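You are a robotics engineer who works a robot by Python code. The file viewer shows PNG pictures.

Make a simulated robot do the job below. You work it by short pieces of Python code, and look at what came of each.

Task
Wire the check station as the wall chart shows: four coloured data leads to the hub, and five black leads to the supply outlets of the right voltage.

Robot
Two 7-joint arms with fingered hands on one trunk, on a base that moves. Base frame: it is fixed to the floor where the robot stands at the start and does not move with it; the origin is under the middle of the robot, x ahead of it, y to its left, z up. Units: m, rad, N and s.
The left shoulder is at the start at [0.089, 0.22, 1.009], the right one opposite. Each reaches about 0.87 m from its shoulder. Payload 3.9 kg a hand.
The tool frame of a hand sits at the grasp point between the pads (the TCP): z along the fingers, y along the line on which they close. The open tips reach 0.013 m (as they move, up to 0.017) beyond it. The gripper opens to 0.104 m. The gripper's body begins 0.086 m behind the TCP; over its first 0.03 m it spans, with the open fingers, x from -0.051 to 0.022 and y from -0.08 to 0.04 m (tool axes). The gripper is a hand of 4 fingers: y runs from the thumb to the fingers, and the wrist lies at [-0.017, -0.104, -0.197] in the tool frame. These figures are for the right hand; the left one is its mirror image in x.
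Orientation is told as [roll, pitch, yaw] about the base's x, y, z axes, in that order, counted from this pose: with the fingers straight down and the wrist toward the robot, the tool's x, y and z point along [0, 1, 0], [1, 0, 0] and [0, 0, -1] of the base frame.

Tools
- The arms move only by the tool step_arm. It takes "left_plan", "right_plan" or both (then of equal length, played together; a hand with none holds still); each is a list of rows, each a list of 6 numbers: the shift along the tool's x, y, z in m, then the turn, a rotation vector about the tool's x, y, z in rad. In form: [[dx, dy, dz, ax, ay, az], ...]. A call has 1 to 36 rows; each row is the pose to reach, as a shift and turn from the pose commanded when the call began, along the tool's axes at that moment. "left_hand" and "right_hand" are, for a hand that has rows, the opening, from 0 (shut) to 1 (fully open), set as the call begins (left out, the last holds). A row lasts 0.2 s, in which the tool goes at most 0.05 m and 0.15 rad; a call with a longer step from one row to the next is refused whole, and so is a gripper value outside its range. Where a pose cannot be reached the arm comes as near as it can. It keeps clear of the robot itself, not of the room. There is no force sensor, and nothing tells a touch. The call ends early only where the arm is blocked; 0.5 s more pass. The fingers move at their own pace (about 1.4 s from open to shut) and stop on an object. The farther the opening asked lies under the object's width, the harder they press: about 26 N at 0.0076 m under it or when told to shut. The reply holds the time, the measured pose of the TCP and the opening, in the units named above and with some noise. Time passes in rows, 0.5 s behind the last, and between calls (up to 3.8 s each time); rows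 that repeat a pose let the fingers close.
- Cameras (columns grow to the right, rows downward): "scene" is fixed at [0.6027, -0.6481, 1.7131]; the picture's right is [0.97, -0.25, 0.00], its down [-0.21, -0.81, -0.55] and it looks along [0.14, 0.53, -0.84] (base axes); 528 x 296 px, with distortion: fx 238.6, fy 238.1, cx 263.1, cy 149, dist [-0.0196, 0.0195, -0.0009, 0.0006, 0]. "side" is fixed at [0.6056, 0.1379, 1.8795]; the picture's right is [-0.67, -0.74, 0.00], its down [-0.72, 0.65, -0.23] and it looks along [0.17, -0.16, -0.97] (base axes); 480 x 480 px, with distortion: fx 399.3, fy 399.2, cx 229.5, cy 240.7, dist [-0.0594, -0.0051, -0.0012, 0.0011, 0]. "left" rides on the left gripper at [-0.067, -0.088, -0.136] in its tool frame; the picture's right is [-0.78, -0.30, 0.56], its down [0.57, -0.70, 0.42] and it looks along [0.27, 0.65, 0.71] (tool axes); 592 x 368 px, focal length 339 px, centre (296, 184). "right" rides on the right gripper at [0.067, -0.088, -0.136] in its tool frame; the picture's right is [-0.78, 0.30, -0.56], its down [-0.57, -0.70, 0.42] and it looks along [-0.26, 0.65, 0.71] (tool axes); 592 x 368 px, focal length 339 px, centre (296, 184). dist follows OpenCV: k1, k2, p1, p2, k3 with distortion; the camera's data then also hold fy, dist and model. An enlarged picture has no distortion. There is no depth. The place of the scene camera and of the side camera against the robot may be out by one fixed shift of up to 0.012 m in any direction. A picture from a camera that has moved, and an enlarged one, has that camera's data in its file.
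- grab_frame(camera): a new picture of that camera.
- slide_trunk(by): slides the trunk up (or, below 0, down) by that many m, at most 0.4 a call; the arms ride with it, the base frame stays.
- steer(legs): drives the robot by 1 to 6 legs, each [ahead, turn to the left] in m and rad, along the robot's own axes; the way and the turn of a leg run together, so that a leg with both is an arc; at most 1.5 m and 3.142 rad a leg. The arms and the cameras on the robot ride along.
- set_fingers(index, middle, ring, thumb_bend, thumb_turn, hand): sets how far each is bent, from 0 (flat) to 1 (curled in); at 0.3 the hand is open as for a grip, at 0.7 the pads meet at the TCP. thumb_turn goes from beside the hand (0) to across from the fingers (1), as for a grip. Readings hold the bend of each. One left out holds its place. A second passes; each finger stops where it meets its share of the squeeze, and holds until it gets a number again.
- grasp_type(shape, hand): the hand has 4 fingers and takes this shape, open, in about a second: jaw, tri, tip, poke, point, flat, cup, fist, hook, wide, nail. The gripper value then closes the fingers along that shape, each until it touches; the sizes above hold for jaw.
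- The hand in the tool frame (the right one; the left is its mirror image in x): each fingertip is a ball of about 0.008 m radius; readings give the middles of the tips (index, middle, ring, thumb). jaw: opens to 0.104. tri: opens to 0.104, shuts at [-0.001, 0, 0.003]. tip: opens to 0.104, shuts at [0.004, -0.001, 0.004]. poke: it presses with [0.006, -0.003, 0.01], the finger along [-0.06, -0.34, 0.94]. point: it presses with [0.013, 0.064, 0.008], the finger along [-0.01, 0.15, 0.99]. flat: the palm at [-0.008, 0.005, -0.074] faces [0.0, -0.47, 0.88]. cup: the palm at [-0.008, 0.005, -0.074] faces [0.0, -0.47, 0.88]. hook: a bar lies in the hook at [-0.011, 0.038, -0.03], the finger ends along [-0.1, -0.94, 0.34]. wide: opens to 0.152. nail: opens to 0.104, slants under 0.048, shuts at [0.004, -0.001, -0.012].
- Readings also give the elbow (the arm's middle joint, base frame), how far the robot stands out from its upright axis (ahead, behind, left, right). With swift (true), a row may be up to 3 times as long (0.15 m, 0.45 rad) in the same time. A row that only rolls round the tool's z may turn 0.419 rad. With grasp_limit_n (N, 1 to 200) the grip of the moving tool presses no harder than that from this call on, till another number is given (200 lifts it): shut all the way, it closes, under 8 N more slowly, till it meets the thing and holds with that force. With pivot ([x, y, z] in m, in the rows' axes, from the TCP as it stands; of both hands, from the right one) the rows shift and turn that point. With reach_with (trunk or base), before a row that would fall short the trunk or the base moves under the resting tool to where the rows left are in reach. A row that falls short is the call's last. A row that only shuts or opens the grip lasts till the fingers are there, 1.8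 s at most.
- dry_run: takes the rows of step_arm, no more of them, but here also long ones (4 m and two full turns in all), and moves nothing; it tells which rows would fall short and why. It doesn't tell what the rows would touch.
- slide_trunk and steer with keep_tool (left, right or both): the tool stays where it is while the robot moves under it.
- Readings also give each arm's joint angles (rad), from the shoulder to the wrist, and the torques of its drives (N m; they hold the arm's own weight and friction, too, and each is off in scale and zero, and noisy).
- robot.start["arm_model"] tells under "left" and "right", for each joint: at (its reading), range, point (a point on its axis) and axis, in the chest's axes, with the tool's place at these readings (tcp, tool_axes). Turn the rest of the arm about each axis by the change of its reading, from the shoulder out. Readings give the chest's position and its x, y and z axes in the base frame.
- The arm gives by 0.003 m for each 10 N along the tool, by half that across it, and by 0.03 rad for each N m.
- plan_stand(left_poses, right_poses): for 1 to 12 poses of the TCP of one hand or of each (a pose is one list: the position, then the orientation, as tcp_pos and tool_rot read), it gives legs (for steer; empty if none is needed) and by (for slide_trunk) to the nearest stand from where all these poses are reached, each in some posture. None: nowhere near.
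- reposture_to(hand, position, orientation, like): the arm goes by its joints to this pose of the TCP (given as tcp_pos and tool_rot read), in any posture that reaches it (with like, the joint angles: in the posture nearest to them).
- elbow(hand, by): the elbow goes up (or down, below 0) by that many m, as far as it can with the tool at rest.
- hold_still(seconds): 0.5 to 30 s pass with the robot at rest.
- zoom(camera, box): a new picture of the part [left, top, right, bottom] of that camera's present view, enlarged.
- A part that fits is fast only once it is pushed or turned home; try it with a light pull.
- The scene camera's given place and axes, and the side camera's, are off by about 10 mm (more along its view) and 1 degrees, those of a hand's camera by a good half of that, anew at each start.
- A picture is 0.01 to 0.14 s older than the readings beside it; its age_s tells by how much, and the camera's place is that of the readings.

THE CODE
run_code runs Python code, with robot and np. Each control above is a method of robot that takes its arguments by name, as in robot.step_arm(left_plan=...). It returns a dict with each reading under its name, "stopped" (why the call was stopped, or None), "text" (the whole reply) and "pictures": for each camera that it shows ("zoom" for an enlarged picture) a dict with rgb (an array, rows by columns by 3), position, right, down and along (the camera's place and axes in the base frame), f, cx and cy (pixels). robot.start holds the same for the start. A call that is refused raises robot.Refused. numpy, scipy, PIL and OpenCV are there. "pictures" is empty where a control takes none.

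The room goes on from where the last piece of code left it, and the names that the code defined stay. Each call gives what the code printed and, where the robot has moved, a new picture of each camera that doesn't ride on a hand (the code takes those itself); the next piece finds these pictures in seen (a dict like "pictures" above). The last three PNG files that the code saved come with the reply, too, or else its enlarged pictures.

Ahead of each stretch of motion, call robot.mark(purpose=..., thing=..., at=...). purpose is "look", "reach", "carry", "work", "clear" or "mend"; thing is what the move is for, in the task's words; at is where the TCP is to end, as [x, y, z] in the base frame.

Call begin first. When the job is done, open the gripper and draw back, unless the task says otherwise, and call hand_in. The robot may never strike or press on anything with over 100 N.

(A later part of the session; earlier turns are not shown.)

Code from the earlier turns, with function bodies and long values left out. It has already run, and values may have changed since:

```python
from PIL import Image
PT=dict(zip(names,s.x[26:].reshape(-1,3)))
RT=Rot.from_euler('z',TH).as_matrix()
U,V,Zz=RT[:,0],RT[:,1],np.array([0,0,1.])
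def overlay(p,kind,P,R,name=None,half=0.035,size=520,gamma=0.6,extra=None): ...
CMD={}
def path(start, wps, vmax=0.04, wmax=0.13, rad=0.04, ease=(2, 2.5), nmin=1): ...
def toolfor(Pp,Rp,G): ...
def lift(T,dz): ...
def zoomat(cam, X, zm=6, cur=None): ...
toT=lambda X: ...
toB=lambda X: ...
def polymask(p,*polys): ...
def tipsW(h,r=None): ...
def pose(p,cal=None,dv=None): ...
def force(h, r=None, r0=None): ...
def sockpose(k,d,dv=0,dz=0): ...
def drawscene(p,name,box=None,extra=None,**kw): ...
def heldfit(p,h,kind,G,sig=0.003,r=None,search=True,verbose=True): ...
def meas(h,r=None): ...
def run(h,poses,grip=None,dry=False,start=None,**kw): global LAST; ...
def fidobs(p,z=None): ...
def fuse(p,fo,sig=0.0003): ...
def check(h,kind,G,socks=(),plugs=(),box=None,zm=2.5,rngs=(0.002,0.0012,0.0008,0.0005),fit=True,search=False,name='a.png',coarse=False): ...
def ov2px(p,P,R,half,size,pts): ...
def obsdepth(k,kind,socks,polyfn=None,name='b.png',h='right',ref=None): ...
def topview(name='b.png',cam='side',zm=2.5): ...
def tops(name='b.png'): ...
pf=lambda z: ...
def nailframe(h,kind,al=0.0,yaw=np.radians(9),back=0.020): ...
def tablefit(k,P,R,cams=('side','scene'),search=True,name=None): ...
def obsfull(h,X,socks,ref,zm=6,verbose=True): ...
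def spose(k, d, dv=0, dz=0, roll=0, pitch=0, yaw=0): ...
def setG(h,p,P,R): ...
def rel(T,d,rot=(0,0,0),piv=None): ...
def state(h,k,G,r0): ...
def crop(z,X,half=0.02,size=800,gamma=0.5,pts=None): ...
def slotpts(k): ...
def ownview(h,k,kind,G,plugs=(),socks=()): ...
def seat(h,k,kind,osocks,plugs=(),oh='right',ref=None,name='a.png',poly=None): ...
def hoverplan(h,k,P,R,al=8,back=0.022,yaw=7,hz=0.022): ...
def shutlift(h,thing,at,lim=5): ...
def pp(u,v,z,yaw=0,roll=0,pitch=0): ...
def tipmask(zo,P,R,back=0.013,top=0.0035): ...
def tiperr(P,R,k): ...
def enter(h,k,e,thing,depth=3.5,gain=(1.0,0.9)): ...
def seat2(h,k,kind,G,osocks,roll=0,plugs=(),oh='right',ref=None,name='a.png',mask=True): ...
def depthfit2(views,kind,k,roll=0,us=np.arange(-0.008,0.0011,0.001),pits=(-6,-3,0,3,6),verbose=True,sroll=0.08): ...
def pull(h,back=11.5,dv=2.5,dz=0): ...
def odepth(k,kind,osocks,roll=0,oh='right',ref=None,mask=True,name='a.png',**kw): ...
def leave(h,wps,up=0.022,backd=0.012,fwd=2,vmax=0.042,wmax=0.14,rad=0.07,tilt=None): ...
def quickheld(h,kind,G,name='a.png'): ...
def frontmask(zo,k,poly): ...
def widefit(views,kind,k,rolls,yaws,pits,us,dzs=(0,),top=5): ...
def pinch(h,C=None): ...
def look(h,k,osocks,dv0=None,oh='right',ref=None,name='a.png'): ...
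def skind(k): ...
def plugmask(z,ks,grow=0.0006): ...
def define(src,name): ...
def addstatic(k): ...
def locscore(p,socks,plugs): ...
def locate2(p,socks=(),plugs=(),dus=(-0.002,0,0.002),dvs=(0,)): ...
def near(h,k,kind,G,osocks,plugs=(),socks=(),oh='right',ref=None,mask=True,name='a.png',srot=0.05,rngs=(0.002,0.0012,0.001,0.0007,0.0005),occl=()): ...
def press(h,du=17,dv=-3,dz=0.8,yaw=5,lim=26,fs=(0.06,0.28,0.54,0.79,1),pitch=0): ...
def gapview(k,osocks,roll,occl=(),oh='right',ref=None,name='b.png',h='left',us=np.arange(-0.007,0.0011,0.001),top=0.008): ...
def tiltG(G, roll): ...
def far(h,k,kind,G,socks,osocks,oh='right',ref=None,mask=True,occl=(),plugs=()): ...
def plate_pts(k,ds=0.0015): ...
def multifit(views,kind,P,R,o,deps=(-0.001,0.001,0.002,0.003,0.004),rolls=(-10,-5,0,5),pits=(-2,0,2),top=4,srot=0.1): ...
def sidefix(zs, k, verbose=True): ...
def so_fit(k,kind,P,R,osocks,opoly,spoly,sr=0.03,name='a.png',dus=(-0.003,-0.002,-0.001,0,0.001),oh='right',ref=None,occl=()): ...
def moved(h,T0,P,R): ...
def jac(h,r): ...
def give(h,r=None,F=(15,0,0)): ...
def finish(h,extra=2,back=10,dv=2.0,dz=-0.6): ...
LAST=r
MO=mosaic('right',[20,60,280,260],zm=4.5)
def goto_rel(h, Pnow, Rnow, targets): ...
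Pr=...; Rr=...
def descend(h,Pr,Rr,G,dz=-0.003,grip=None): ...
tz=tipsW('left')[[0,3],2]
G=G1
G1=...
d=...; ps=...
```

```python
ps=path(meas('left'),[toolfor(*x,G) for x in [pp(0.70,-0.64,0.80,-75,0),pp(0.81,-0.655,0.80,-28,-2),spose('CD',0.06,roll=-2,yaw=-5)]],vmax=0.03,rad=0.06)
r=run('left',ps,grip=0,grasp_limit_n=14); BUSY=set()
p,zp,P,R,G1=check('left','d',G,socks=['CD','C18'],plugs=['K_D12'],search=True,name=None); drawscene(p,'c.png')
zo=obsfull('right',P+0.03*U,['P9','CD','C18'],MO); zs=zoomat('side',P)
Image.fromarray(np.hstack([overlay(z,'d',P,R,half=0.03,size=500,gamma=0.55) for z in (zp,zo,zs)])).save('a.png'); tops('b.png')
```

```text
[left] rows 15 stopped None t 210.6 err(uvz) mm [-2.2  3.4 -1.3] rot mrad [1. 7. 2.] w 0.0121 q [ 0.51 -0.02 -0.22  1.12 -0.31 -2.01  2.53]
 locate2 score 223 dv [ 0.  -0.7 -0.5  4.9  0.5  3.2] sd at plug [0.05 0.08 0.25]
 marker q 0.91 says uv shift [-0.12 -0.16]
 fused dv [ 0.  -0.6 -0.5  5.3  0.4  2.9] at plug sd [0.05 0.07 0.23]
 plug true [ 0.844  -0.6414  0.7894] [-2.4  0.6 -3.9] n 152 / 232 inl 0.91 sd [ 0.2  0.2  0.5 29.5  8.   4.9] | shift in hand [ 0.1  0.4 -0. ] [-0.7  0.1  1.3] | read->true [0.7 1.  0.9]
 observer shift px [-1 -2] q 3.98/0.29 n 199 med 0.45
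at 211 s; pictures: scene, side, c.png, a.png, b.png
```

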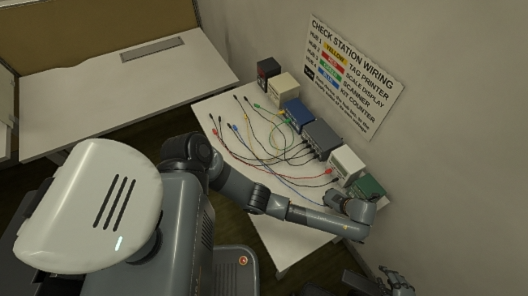

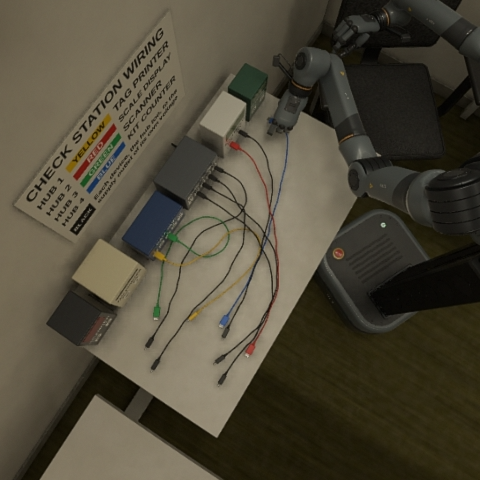

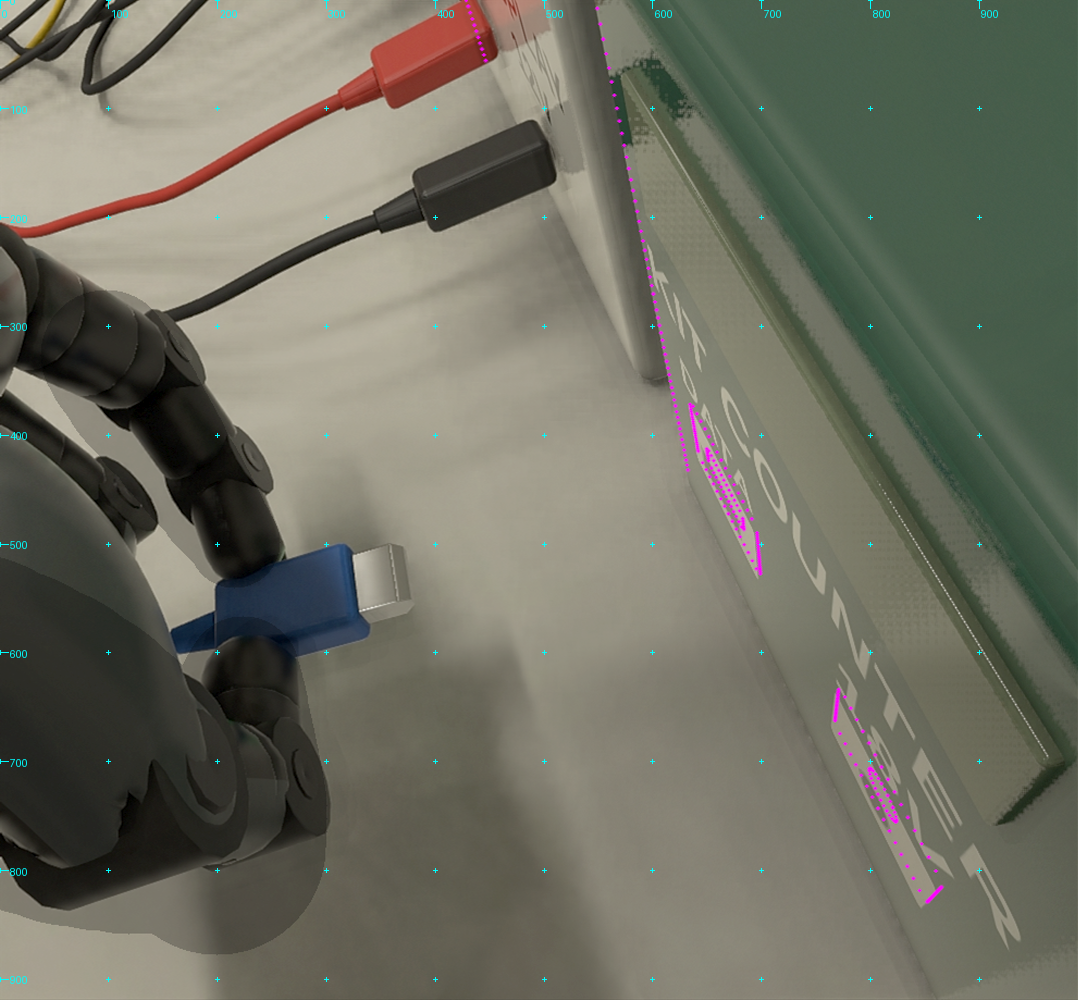

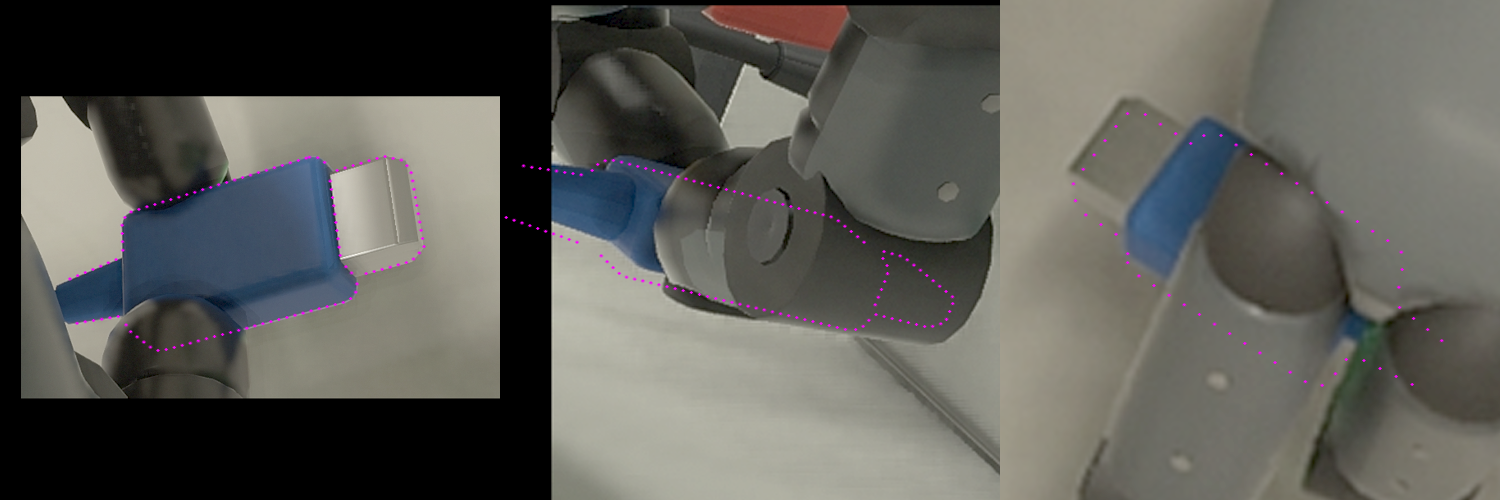

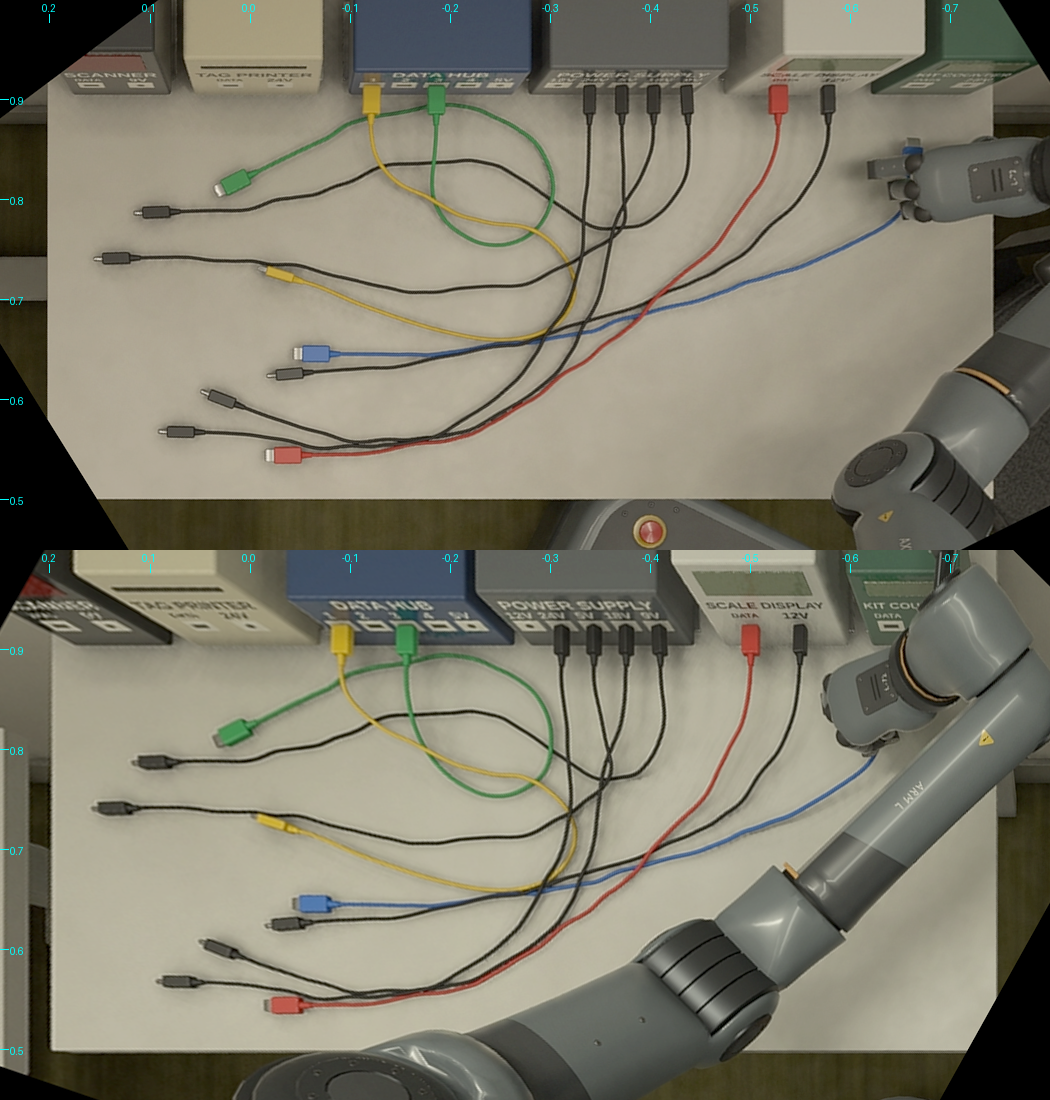

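```python
locate2(p,['CD','C18'],['K_D12','D_DD'],dus=(-0.001,0.0005,0.001,0.0015,0.002,0.003),dvs=(-0.001,0.0005)); fuse(p,fidobs(p)); drawscene(p,'c.png',box=[300,0,990,900]); zp['dv']=p['dv']
P,R,G1=heldfit(zp,'left','d',G)
zo=obsfull('right',P+0.018*U,['P9','CD','C18','D12'],MO); zs=zoomat('side',P)
OP4=[(165,330),(152,240),(160,190),(195,155),(300,50),(500,50),(500,400),(200,400)]; SP4=[(160,300),(195,225),(235,145),(250,0),(500,0),(500,500),(100,500)]
polymask(zo,ov2px(zo,P,R,0.03,500,OP4)); polymask(zs,ov2px(zs,P,R,0.03,500,SP4))
Ps,Rs=multifit([zp,zo,zs],'d',P,R,pose(zp)[0],deps=(0,0.001,0.002,0.003),rolls=(-8,-4,0),top=3); print(tiperr(Ps,Rs,'CD'))
Image.fromarray(np.hstack([overlay(z,'d',Ps,Rs,half=0.03,size=500,gamma=0.55) for z in (zp,zo,zs)])).save('a.png'); drawscene(zo,'b.png')
```

```text
locate2 score 464 dv [ 0.4 -2.  -0.4 -1.7  0.5 -0.5] sd at plug [0.03 0.06 0.21]
 marker q 0.91 says uv shift [-0.55 -0.52]
 fused dv [ 0.3 -1.8 -0.4 -1.   0.9 -1.4] at plug sd [0.03 0.05 0.2 ]
 plug true [ 0.8445 -0.6413  0.7893] [-2.8  0.5 -3.6] n 151 / 232 inl 0.92 sd [ 0.2  0.2  0.5 29.3  8.   4.9] | shift in hand [ 0.2  0.4 -0. ] [-0.8  0.1  1.3] | read->true [1.1 1.1 0.8]
 observer shift px [-1 -2] q 2.68/0.28 n 183 med 0.60
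  cand [ 0.8449 -0.6421  0.7908] [-4.9  0.3 -3.7] score 5.57
  cand [ 0.8449 -0.6421  0.7908] [-4.9  0.2 -3.7] score 5.57
  cand [ 0.8449 -0.6421  0.7908] [-4.9  0.2 -3.7] score 5.56
[-51.3   4.3   0.8]
at 211 s; pictures: c.png, a.png, b.png
```

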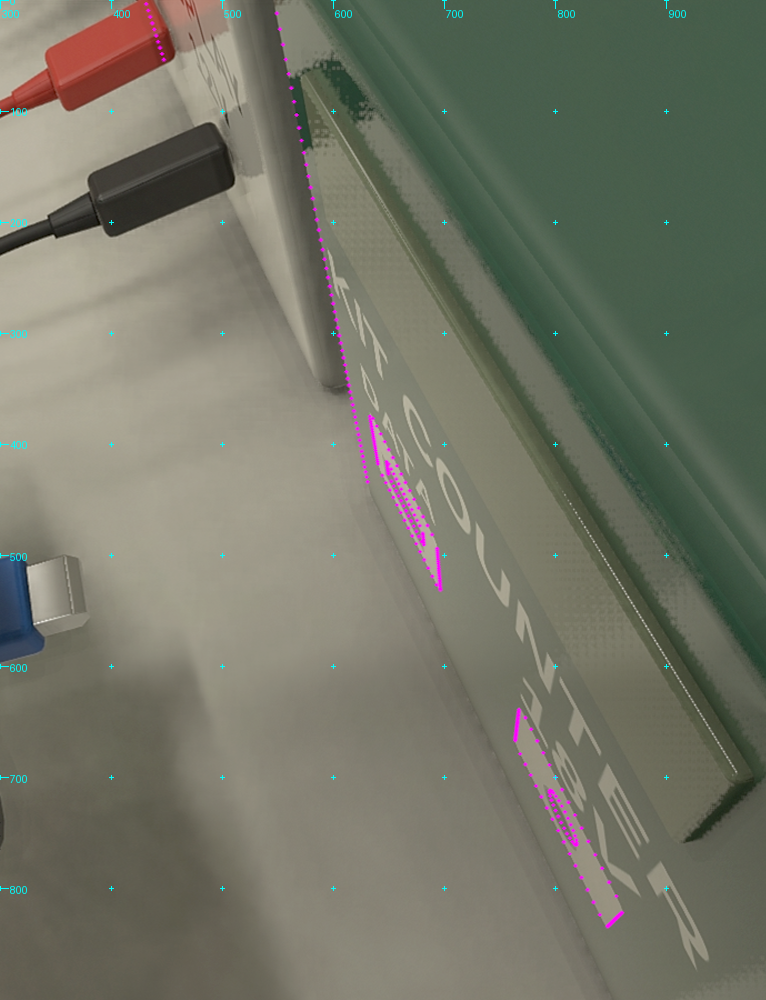

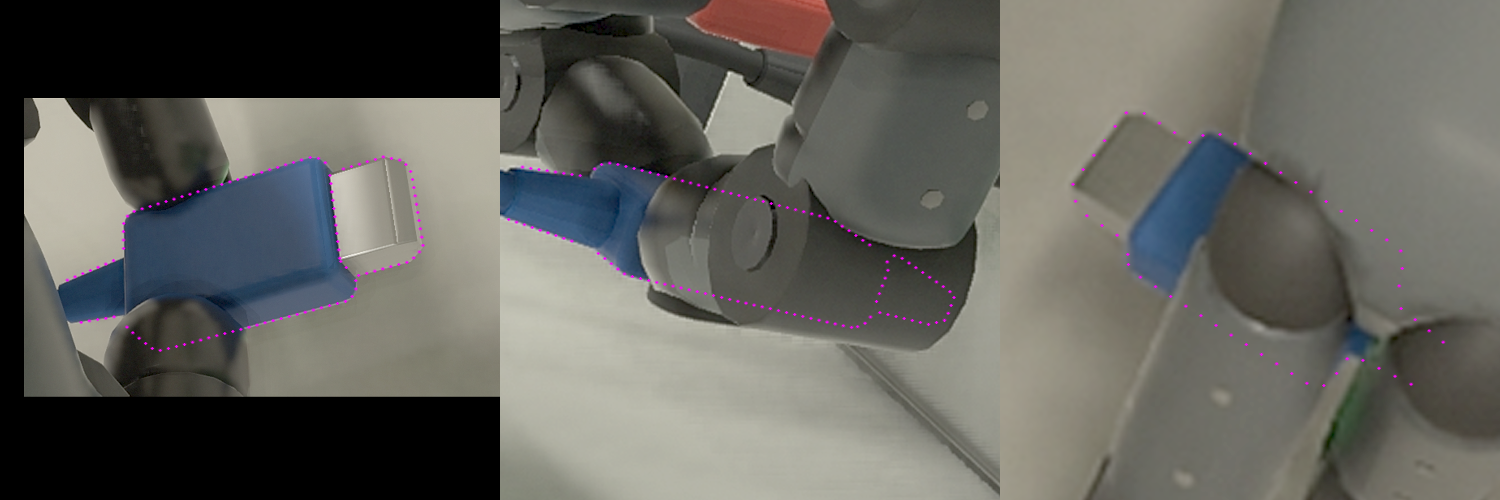

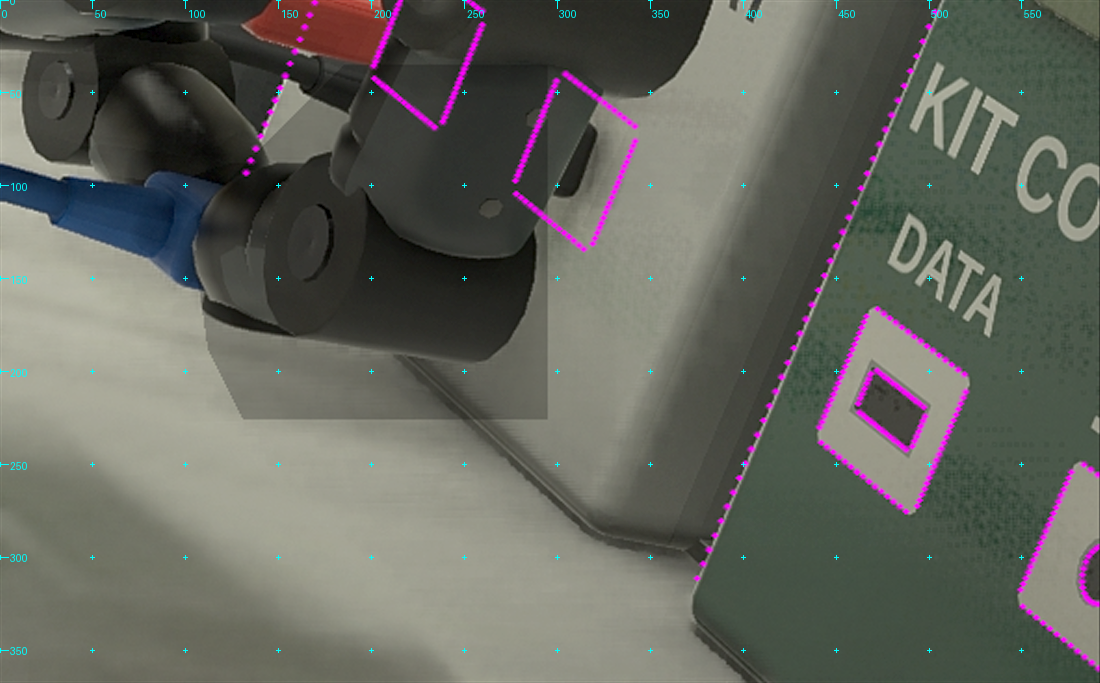

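```python
tg=goto_rel('left',Ps,Rs,[spose('CD',0.03,roll=-3),spose('CD',0.0135,roll=-3,dz=0.0005,dv=0.0008),spose('CD',-0.011,roll=-3,yaw=4)])
d=run('left',path(meas('left'),tg,vmax=0.018,ease=(1.5,3)),dry=True); print(d['text'][:200])
if d['text'].startswith('every'):
    T0=meas('left'); r=run('left',path(meas('left'),tg[:2],vmax=0.018,ease=(1.5,3)))
    zo,zs,Ps,Rs=so_fit('CD','d',*moved('left',T0,Ps,Rs),['C18'],OP4,SP4,dus=(-0.002,-0.001,0,0.001,0.002),sr=0.02); drawscene(zo,'c.png')
```

```text
every row is in reach
left fingertips at the last pose, as now bent (base frame): [[1.032, -0.374, 0.793], [1.018, -0.399, 0.836], [1.003, -0.412, 0.839], [1.042, -0.401, 0.794]]
[left] rows 5 stopped None t 212.4 err(uvz) mm [1.3 0.6 0.3] rot mrad [-4. -1. -2.] w 0.0117 q [ 0.74  0.   -0.17  0.77 -0.24 -1.91  2.61]
 stereo [ 0.8921 -0.6463  0.7896] [-2.8 -0.1  0.1] tip [ 0.9011 -0.6463  0.7896] n 90 inl 0.99 sd [ 0.1  0.2  0.2  9.6  6.9 11.8]
 TIP [-4.2  0.7 -0.3] by hand [-3.2  1.3  0.9]
at 213 s; pictures: scene, side, a.png, c.png
```

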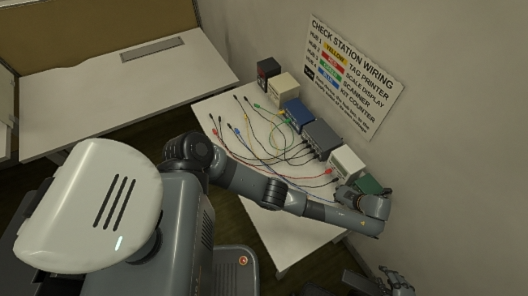

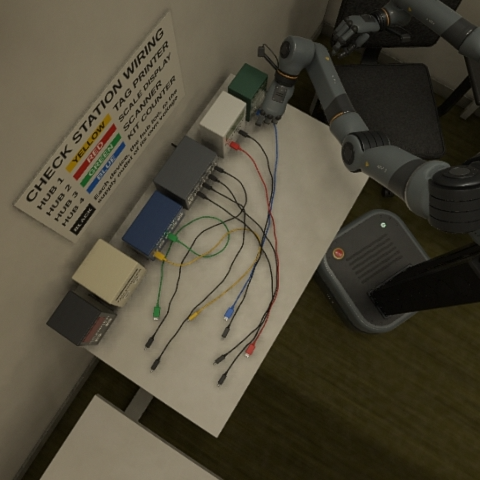

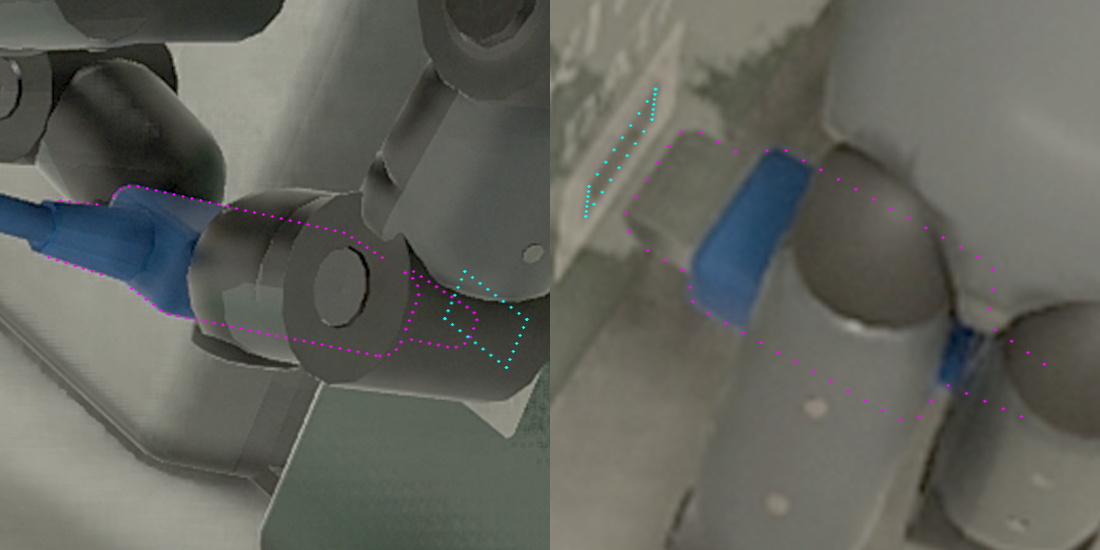

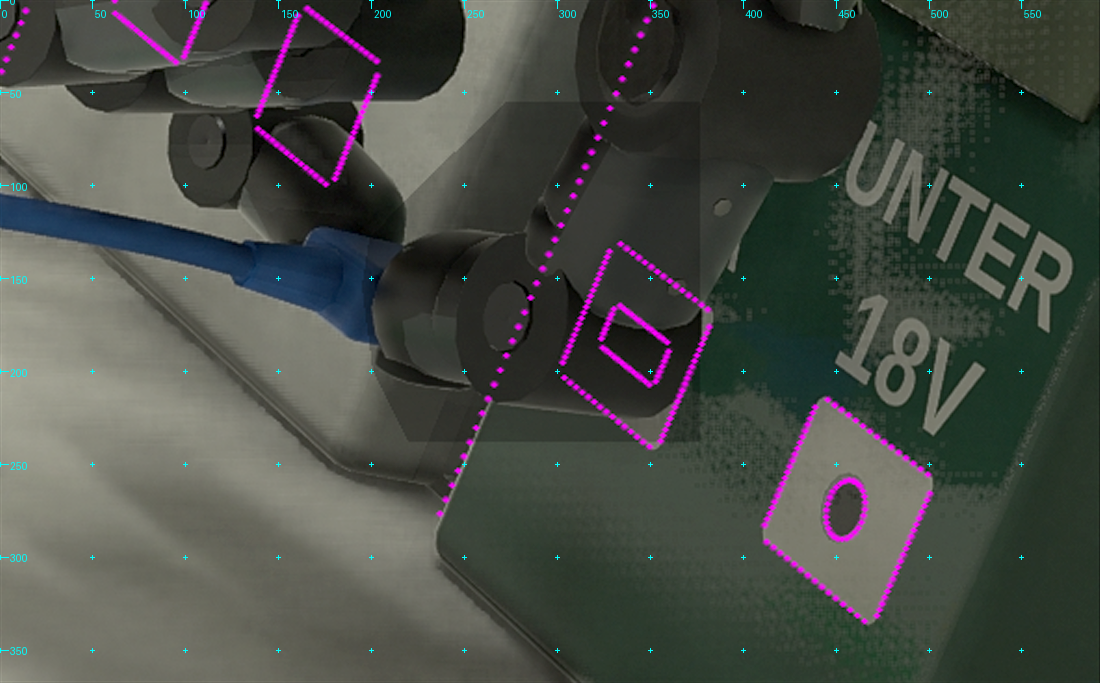

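```python
r0=LAST; T0=meas('left')
r=enter('left','CD',np.array([-4.2,0.5,0]),'blue data lead into the kit counter',gain=(1,0.9),depth=4); print(force('left',r,r0))
zo,zs,Ps,Rs=so_fit('CD','d',*moved('left',T0,Ps,Rs),['C18'],OP4,SP4,sr=0.02)
```

```text
[left] rows 4 stopped None t 213.9 err(uvz) mm [-0.8  1.3  0.6] rot mrad [-5. -1. -3.] w 0.0118 q [ 0.77  0.01 -0.17  0.71 -0.22 -1.89  2.61]
[ 3.8 -0.3  0.2]
 stereo [ 0.8983 -0.6463  0.7903] [-3.1 -1.  -0.7] tip [ 0.9073 -0.6464  0.7904] n 89 inl 1.00 sd [ 0.2  0.2  0.2 11.7  8.  12.5]
 TIP [2.  0.6 0.5] by hand [ 1.9  1.  -0. ]
at 214 s; pictures: scene, side, a.png
```

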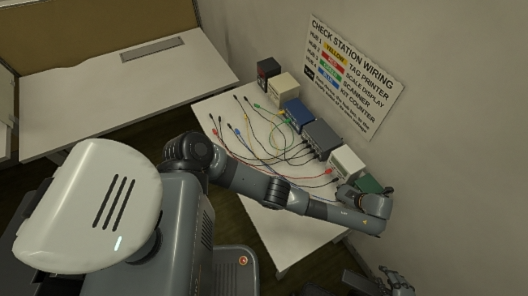

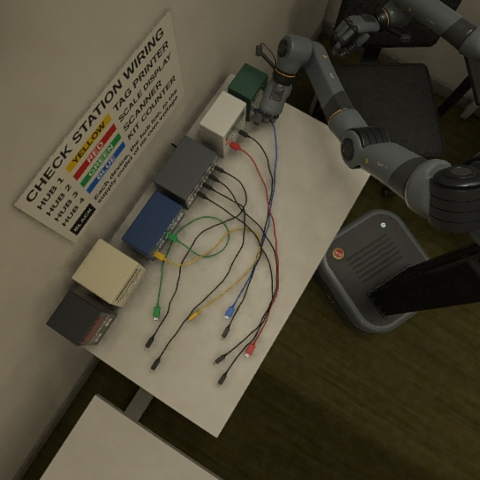

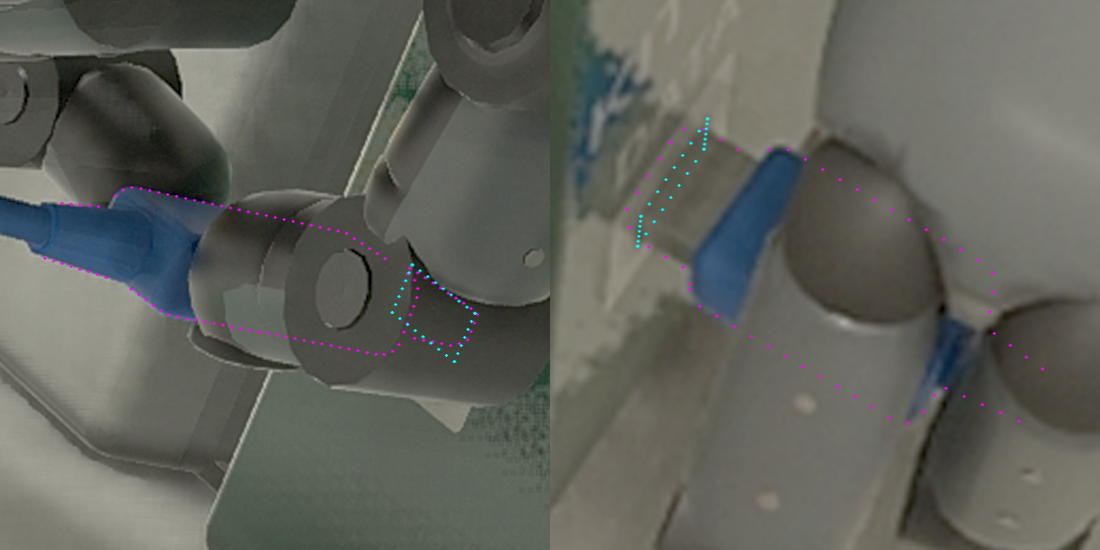

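```python
press('left',du=17,dv=-3.2,dz=0.5,yaw=4)
OP5=[(185,330),(172,240),(180,190),(215,155),(300,50),(500,50),(500,400),(200,400)]; SP5=[(135,300),(165,225),(205,145),(220,0),(500,0),(500,500),(100,500)]
zo,zs,Pn,Rn=so_fit('CD','d',*spose('CD',0.001,roll=-2),['C18'],OP5,SP5,dus=(-0.005,-0.004,-0.003,-0.002,-0.001,0,0.001),sr=0.04)
```

```text
[left] rows 5 stopped None t 215.3 err(uvz) mm [-6.7  2.6  0.2] rot mrad [ 5. -2.  7.] w 0.0085 q [ 0.92  0.01 -0.15  0.45 -0.15 -1.81  2.7 ]
 F [17.9 -5.3  0.1] tips [[ 0.8886 -0.6326  0.7934]
 [ 0.8833 -0.6586  0.7962]]
 stereo [ 0.9026 -0.6479  0.7884] [-3.4  3.3 -1.2] tip [ 0.9115 -0.6481  0.7878] n 42 inl 0.93 sd [ 0.3  0.3  0.3 15.2 14.6 30.3]
 TIP [ 6.3 -1.1 -2.1] by hand [ 8. -0.  0.]
at 215 s; pictures: scene, side, a.png
```

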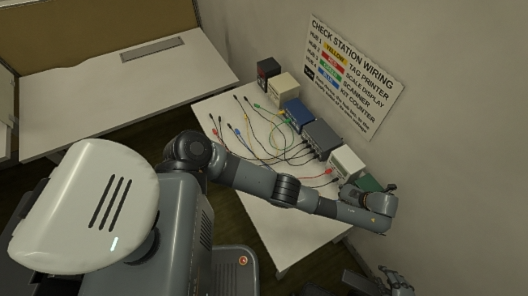

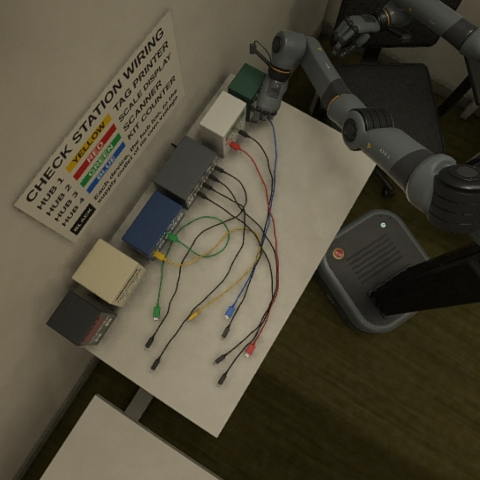

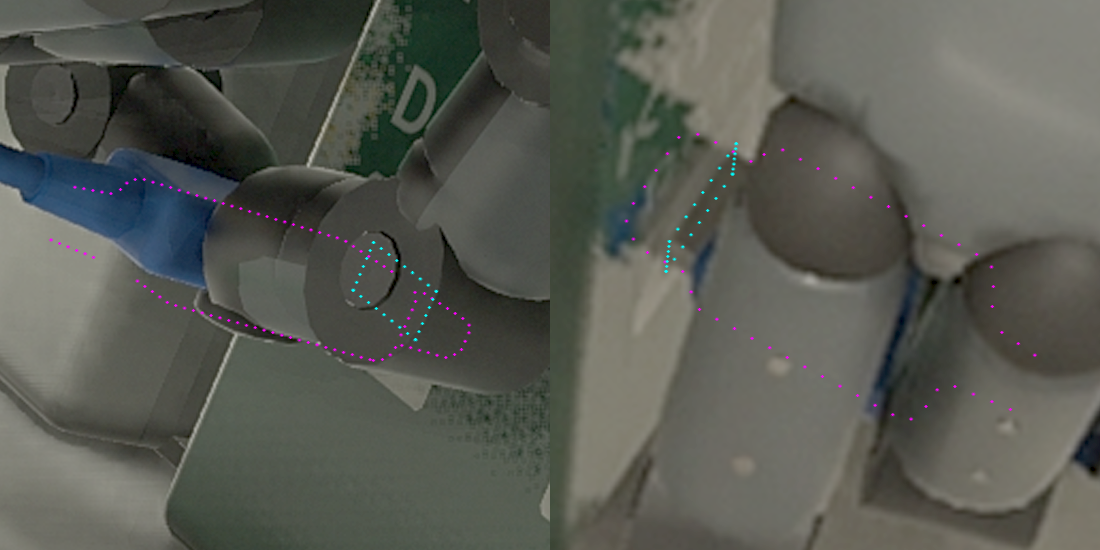

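```python
Pn,Rn=widefit([zo,zs],'d','CD',(-6,-2,2),(-6,-3,0,3),(-3,0,3,6),np.arange(-0.007,-0.0005,0.001))
Image.fromarray(np.hstack([overlay(z,'d',Pn,Rn,half=0.035,size=550,gamma=0.55,extra=slotpts('CD')) for z in (zo,zs)])).save('a.png')
zs2=zoomat('side',PT['CD']+0.02*Zz); z3=zoomat('scene',PT['CD']+0.02*Zz); Image.fromarray(np.hstack([crop(zs2,PT['CD']+0.03*Zz,0.07,550),crop(z3,PT['CD']+0.03*Zz,0.07,550)])).save('b.png')
```

```text
cand [-3.3  0.6  0.3] [-1.2  2.9 -6.4] 91 0.96 score 2.27
  cand [-4.2  0.5  0.4] [-1.3  3.4 -4.2] 90 0.99 score 2.25
  cand [-4.4  0.4  0.4] [-1.3  3.6 -3.7] 90 0.98 score 2.16
  cand [-3.1  0.7  0.3] [-1.3  2.6 -7.1] 94 0.99 score 2.25
  cand [-3.1  0.7  0.3] [-1.3  2.6 -7.3] 95 0.99 score 2.25
at 215 s; pictures: a.png, b.png
```

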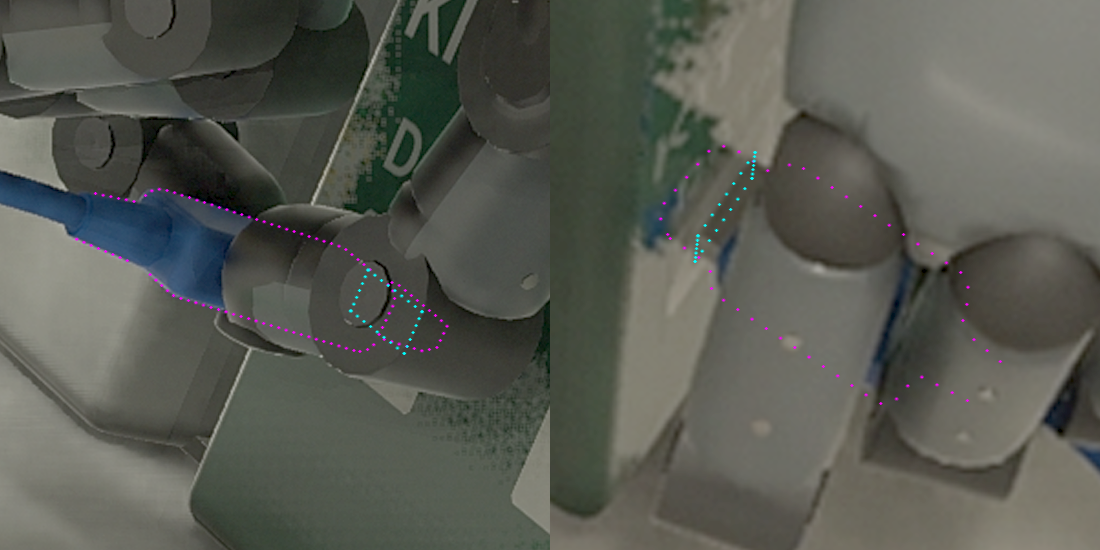

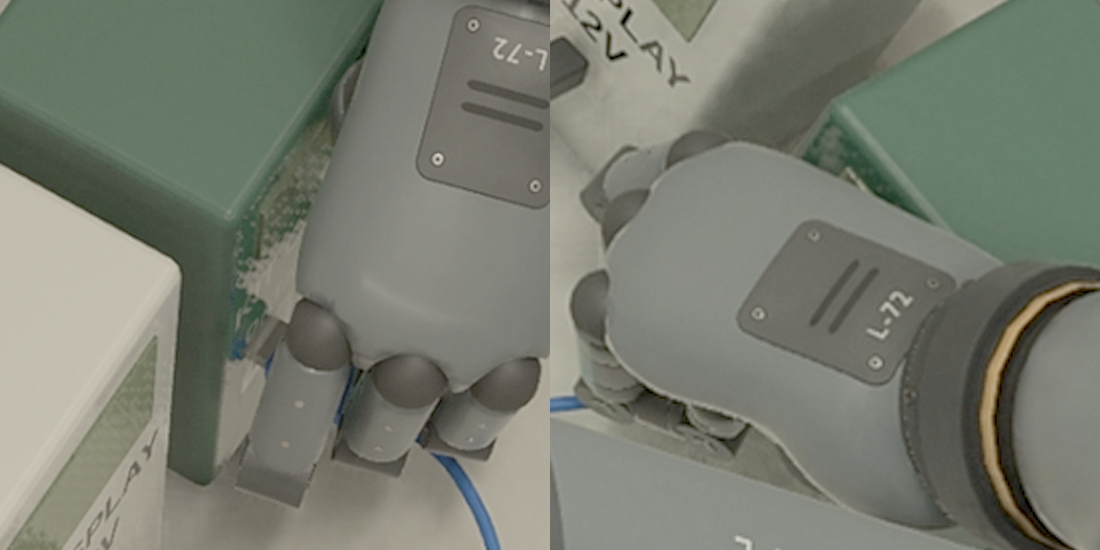

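```python
C0=CMD['left']; piv=pinch('left')-0.007*U
for yw in(4,2,0):
    rows=[rel(C0,[-2,-1.2,-0.8],(0,0,yw*0.4),piv),rel(C0,[-2,-2.6,-1.6],(0,0,yw*0.8),piv),rel(C0,[0.5,-3,-1.6],(0,0,yw),piv)]
    d=run('left',rows+[rel(rows[-1],[4,-0.5,0])],start=C0,dry=True); print(yw,d['text'][:330])
```

```text
4 every row is in reach
left fingertips at the last pose, as now bent (base frame): [[1.037, -0.376, 0.791], [1.025, -0.402, 0.835], [1.011, -0.416, 0.839], [1.041, -0.402, 0.794]]
2 every row is in reach
left fingertips at the last pose, as now bent (base frame): [[1.038, -0.376, 0.791], [1.025, -0.402, 0.835], [1.01, -0.415, 0.839], [1.041, -0.403, 0.794]]
0 every row is in reach
left fingertips at the last pose, as now bent (base frame): [[1.038, -0.376, 0.791], [1.025, -0.401, 0.835], [1.01, -0.414, 0.839], [1.04, -0.403, 0.794]]
at 215 s; pictures: scene, side
```

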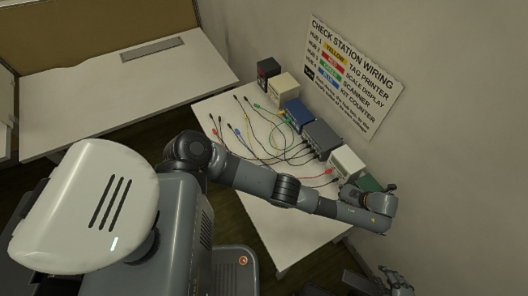

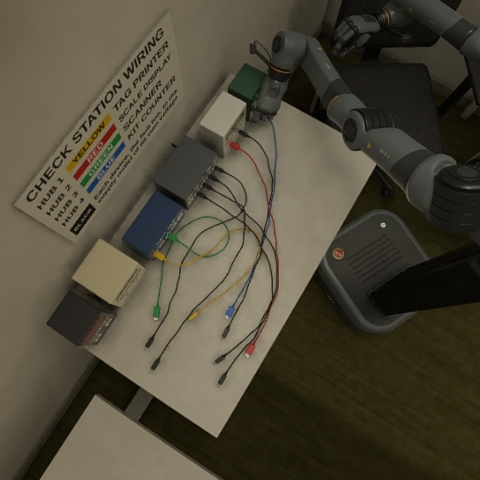

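```python
yw=4; rows=[rel(C0,[-2,-1.2,-0.8],(0,0,yw*0.4),piv),rel(C0,[-2,-2.6,-1.6],(0,0,yw*0.8),piv),rel(C0,[0.5,-3,-1.6],(0,0,yw),piv)]
r=run('left',rows,start=C0); print(force('left',r,r0),toT(tipsW('left')[[0,3]]))
def constrained(k,kind,osocks,opoly,spoly,rolls=(-3,0),yaws=(-4,-2,0,2),pits=(-2,0,2,4),us=np.arange(-0.005,0.0011,0.001),oh='right',ref=None,occl=(),top=3):
    P,R=spose(k,0.001,roll=np.mean(rolls)); zo=obsfull(oh,PT[k]-0.012*U,osocks,ref or MO,verbose=False); zs=zoomat('side',P)
    polymask(zo,ov2px(zo,P,R,0.03,500,opoly)); polymask(zs,ov2px(zs,P,R,0.03,500,spoly)); plugmask(zo,occl)
    Pn,Rn=widefit([zo,zs],kind,k,rolls,yaws,pits,us,top=top)
    Image.fromarray(np.hstack([overlay(z,kind,Pn,Rn,half=0.035,size=550,gamma=0.55,extra=slotpts(k)) for z in (zo,zs)])).save('a.png'); return zo,zs,Pn,Rn
zo,zs,Pn,Rn=constrained('CD','d',['C18'],OP5,SP5)
```

```text
[left] rows 3 stopped None t 216.3 err(uvz) mm [-4.1  1.4 -0.2] rot mrad [ -5. -36.   7.] w 0.0084 q [ 1.05  0.05 -0.51  0.24  0.28 -1.71  2.83]
[ 32.1 -11.3  -4.6] [[ 0.889  -0.635   0.792 ]
 [ 0.8868 -0.6623  0.7942]]
  cand [-1.   0.  -0.3] [-0.9 -2.9  0.1] 69 0.94 score 1.88
  cand [-2.9 -0.7 -0.3] [-1.3 -1.3  4.5] 72 0.96 score 1.90
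  cand [-1.  -0.  -0.3] [-0.9 -2.9  0. ] 72 0.93 score 1.85
at 216 s; pictures: scene, side, a.png
```

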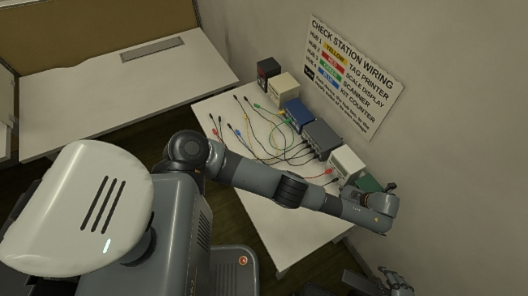

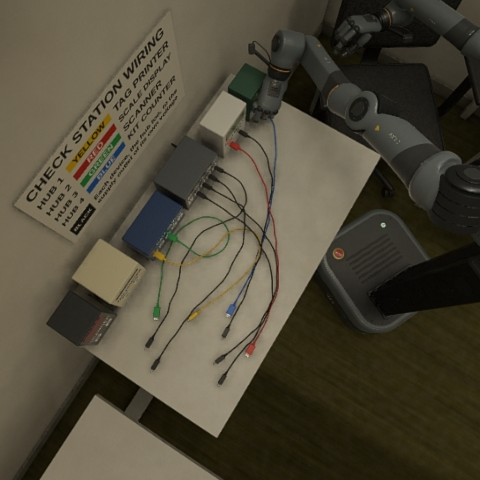

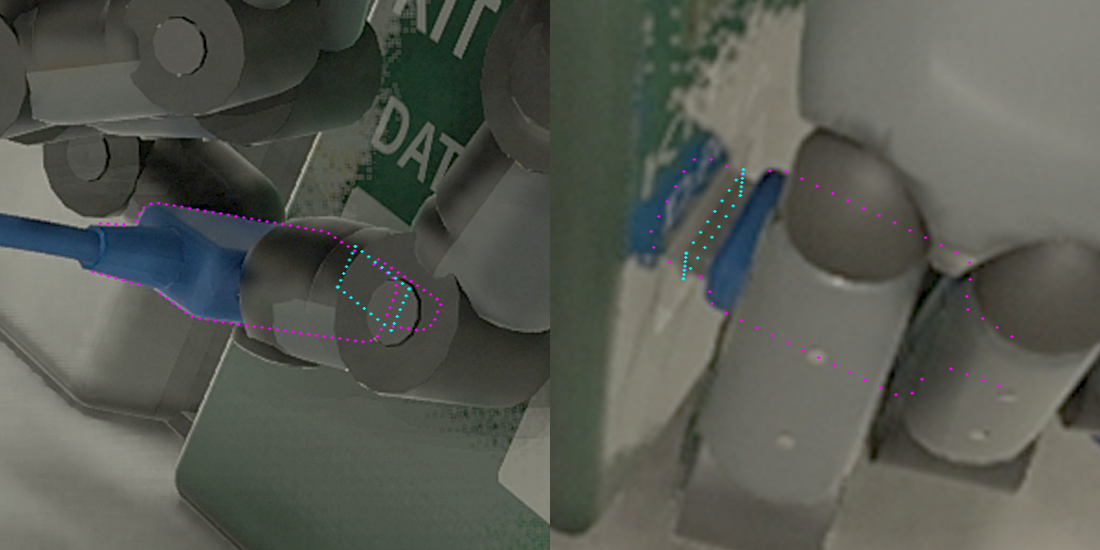

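```python
def regripG(h,kind,al=8,yaw=12,back=0.023,above=0.001):
    sg=1 if h=='right' else -1; R=nailframe(h,kind,np.radians(al),np.radians(yaw))[1]; mid=np.array([sg*0.0047,-0.0025,-0.0125]); return mid+back*R[:,0]-above*R[:,2],R
C0=CMD['left']
robot.mark(purpose='mend',thing='blue data lead into the kit counter',at=[float(x) for x in toolfor(*sockpose('CD',0.003),regripG('left','d'))[0]])
r=run('left',[rel(C0,[-4,1.5,0.3]),rel(C0,[-8,3,0.6])],start=C0); print(toT(tipsW('left')[[0,3]]))
Gr=regripG('left','d'); Tr=toolfor(PT['CD']+toB([-0.0029-0.001,-0.001,-0.0005]),RT,Gr)   # as read
cur=meas('left'); ps=[cur]+path(cur,[Tr],vmax=0.005,wmax=0.05,ease=(1,1.5))
r=run('left',ps,grip=0.28,grasp_limit_n=26); print(toT(tipsW('left')[[0,3]]))
zo,zs,Pn,Rn=constrained('CD','d',['C18'],OP4,SP4)
```

```text
[left] rows 2 stopped None t 218.0 err(uvz) mm [ 2.4  1.3 -0.5] rot mrad [  4. -15.  -1.] w 0.0083 q [ 0.91  0.12 -0.49  0.54  0.23 -1.86  2.84]
[[ 0.8893 -0.6339  0.7922]
 [ 0.8874 -0.6609  0.7944]]
[left] rows 7 stopped None t 220.6 err(uvz) mm [-1.2 -0.3  2.7] rot mrad [-6. 13.  3.] w 0.0306 q [ 0.75  0.14 -0.46  0.81  0.09 -1.92  2.66]
[[ 0.8761 -0.6236  0.7919]
 [ 0.8771 -0.6697  0.7938]]
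  cand [-2.9 -0.1  0.1] [-1.6  0.4  1.3] 76 0.97 score 1.95
  cand [-2.9 -0.1  0.1] [-1.6  0.4  1.2] 72 0.97 score 1.96
  cand [-2.8 -0.1  0.1] [-1.6  0.2  1.1] 72 0.99 score 1.97
at 221 s; pictures: scene, side, a.png
```

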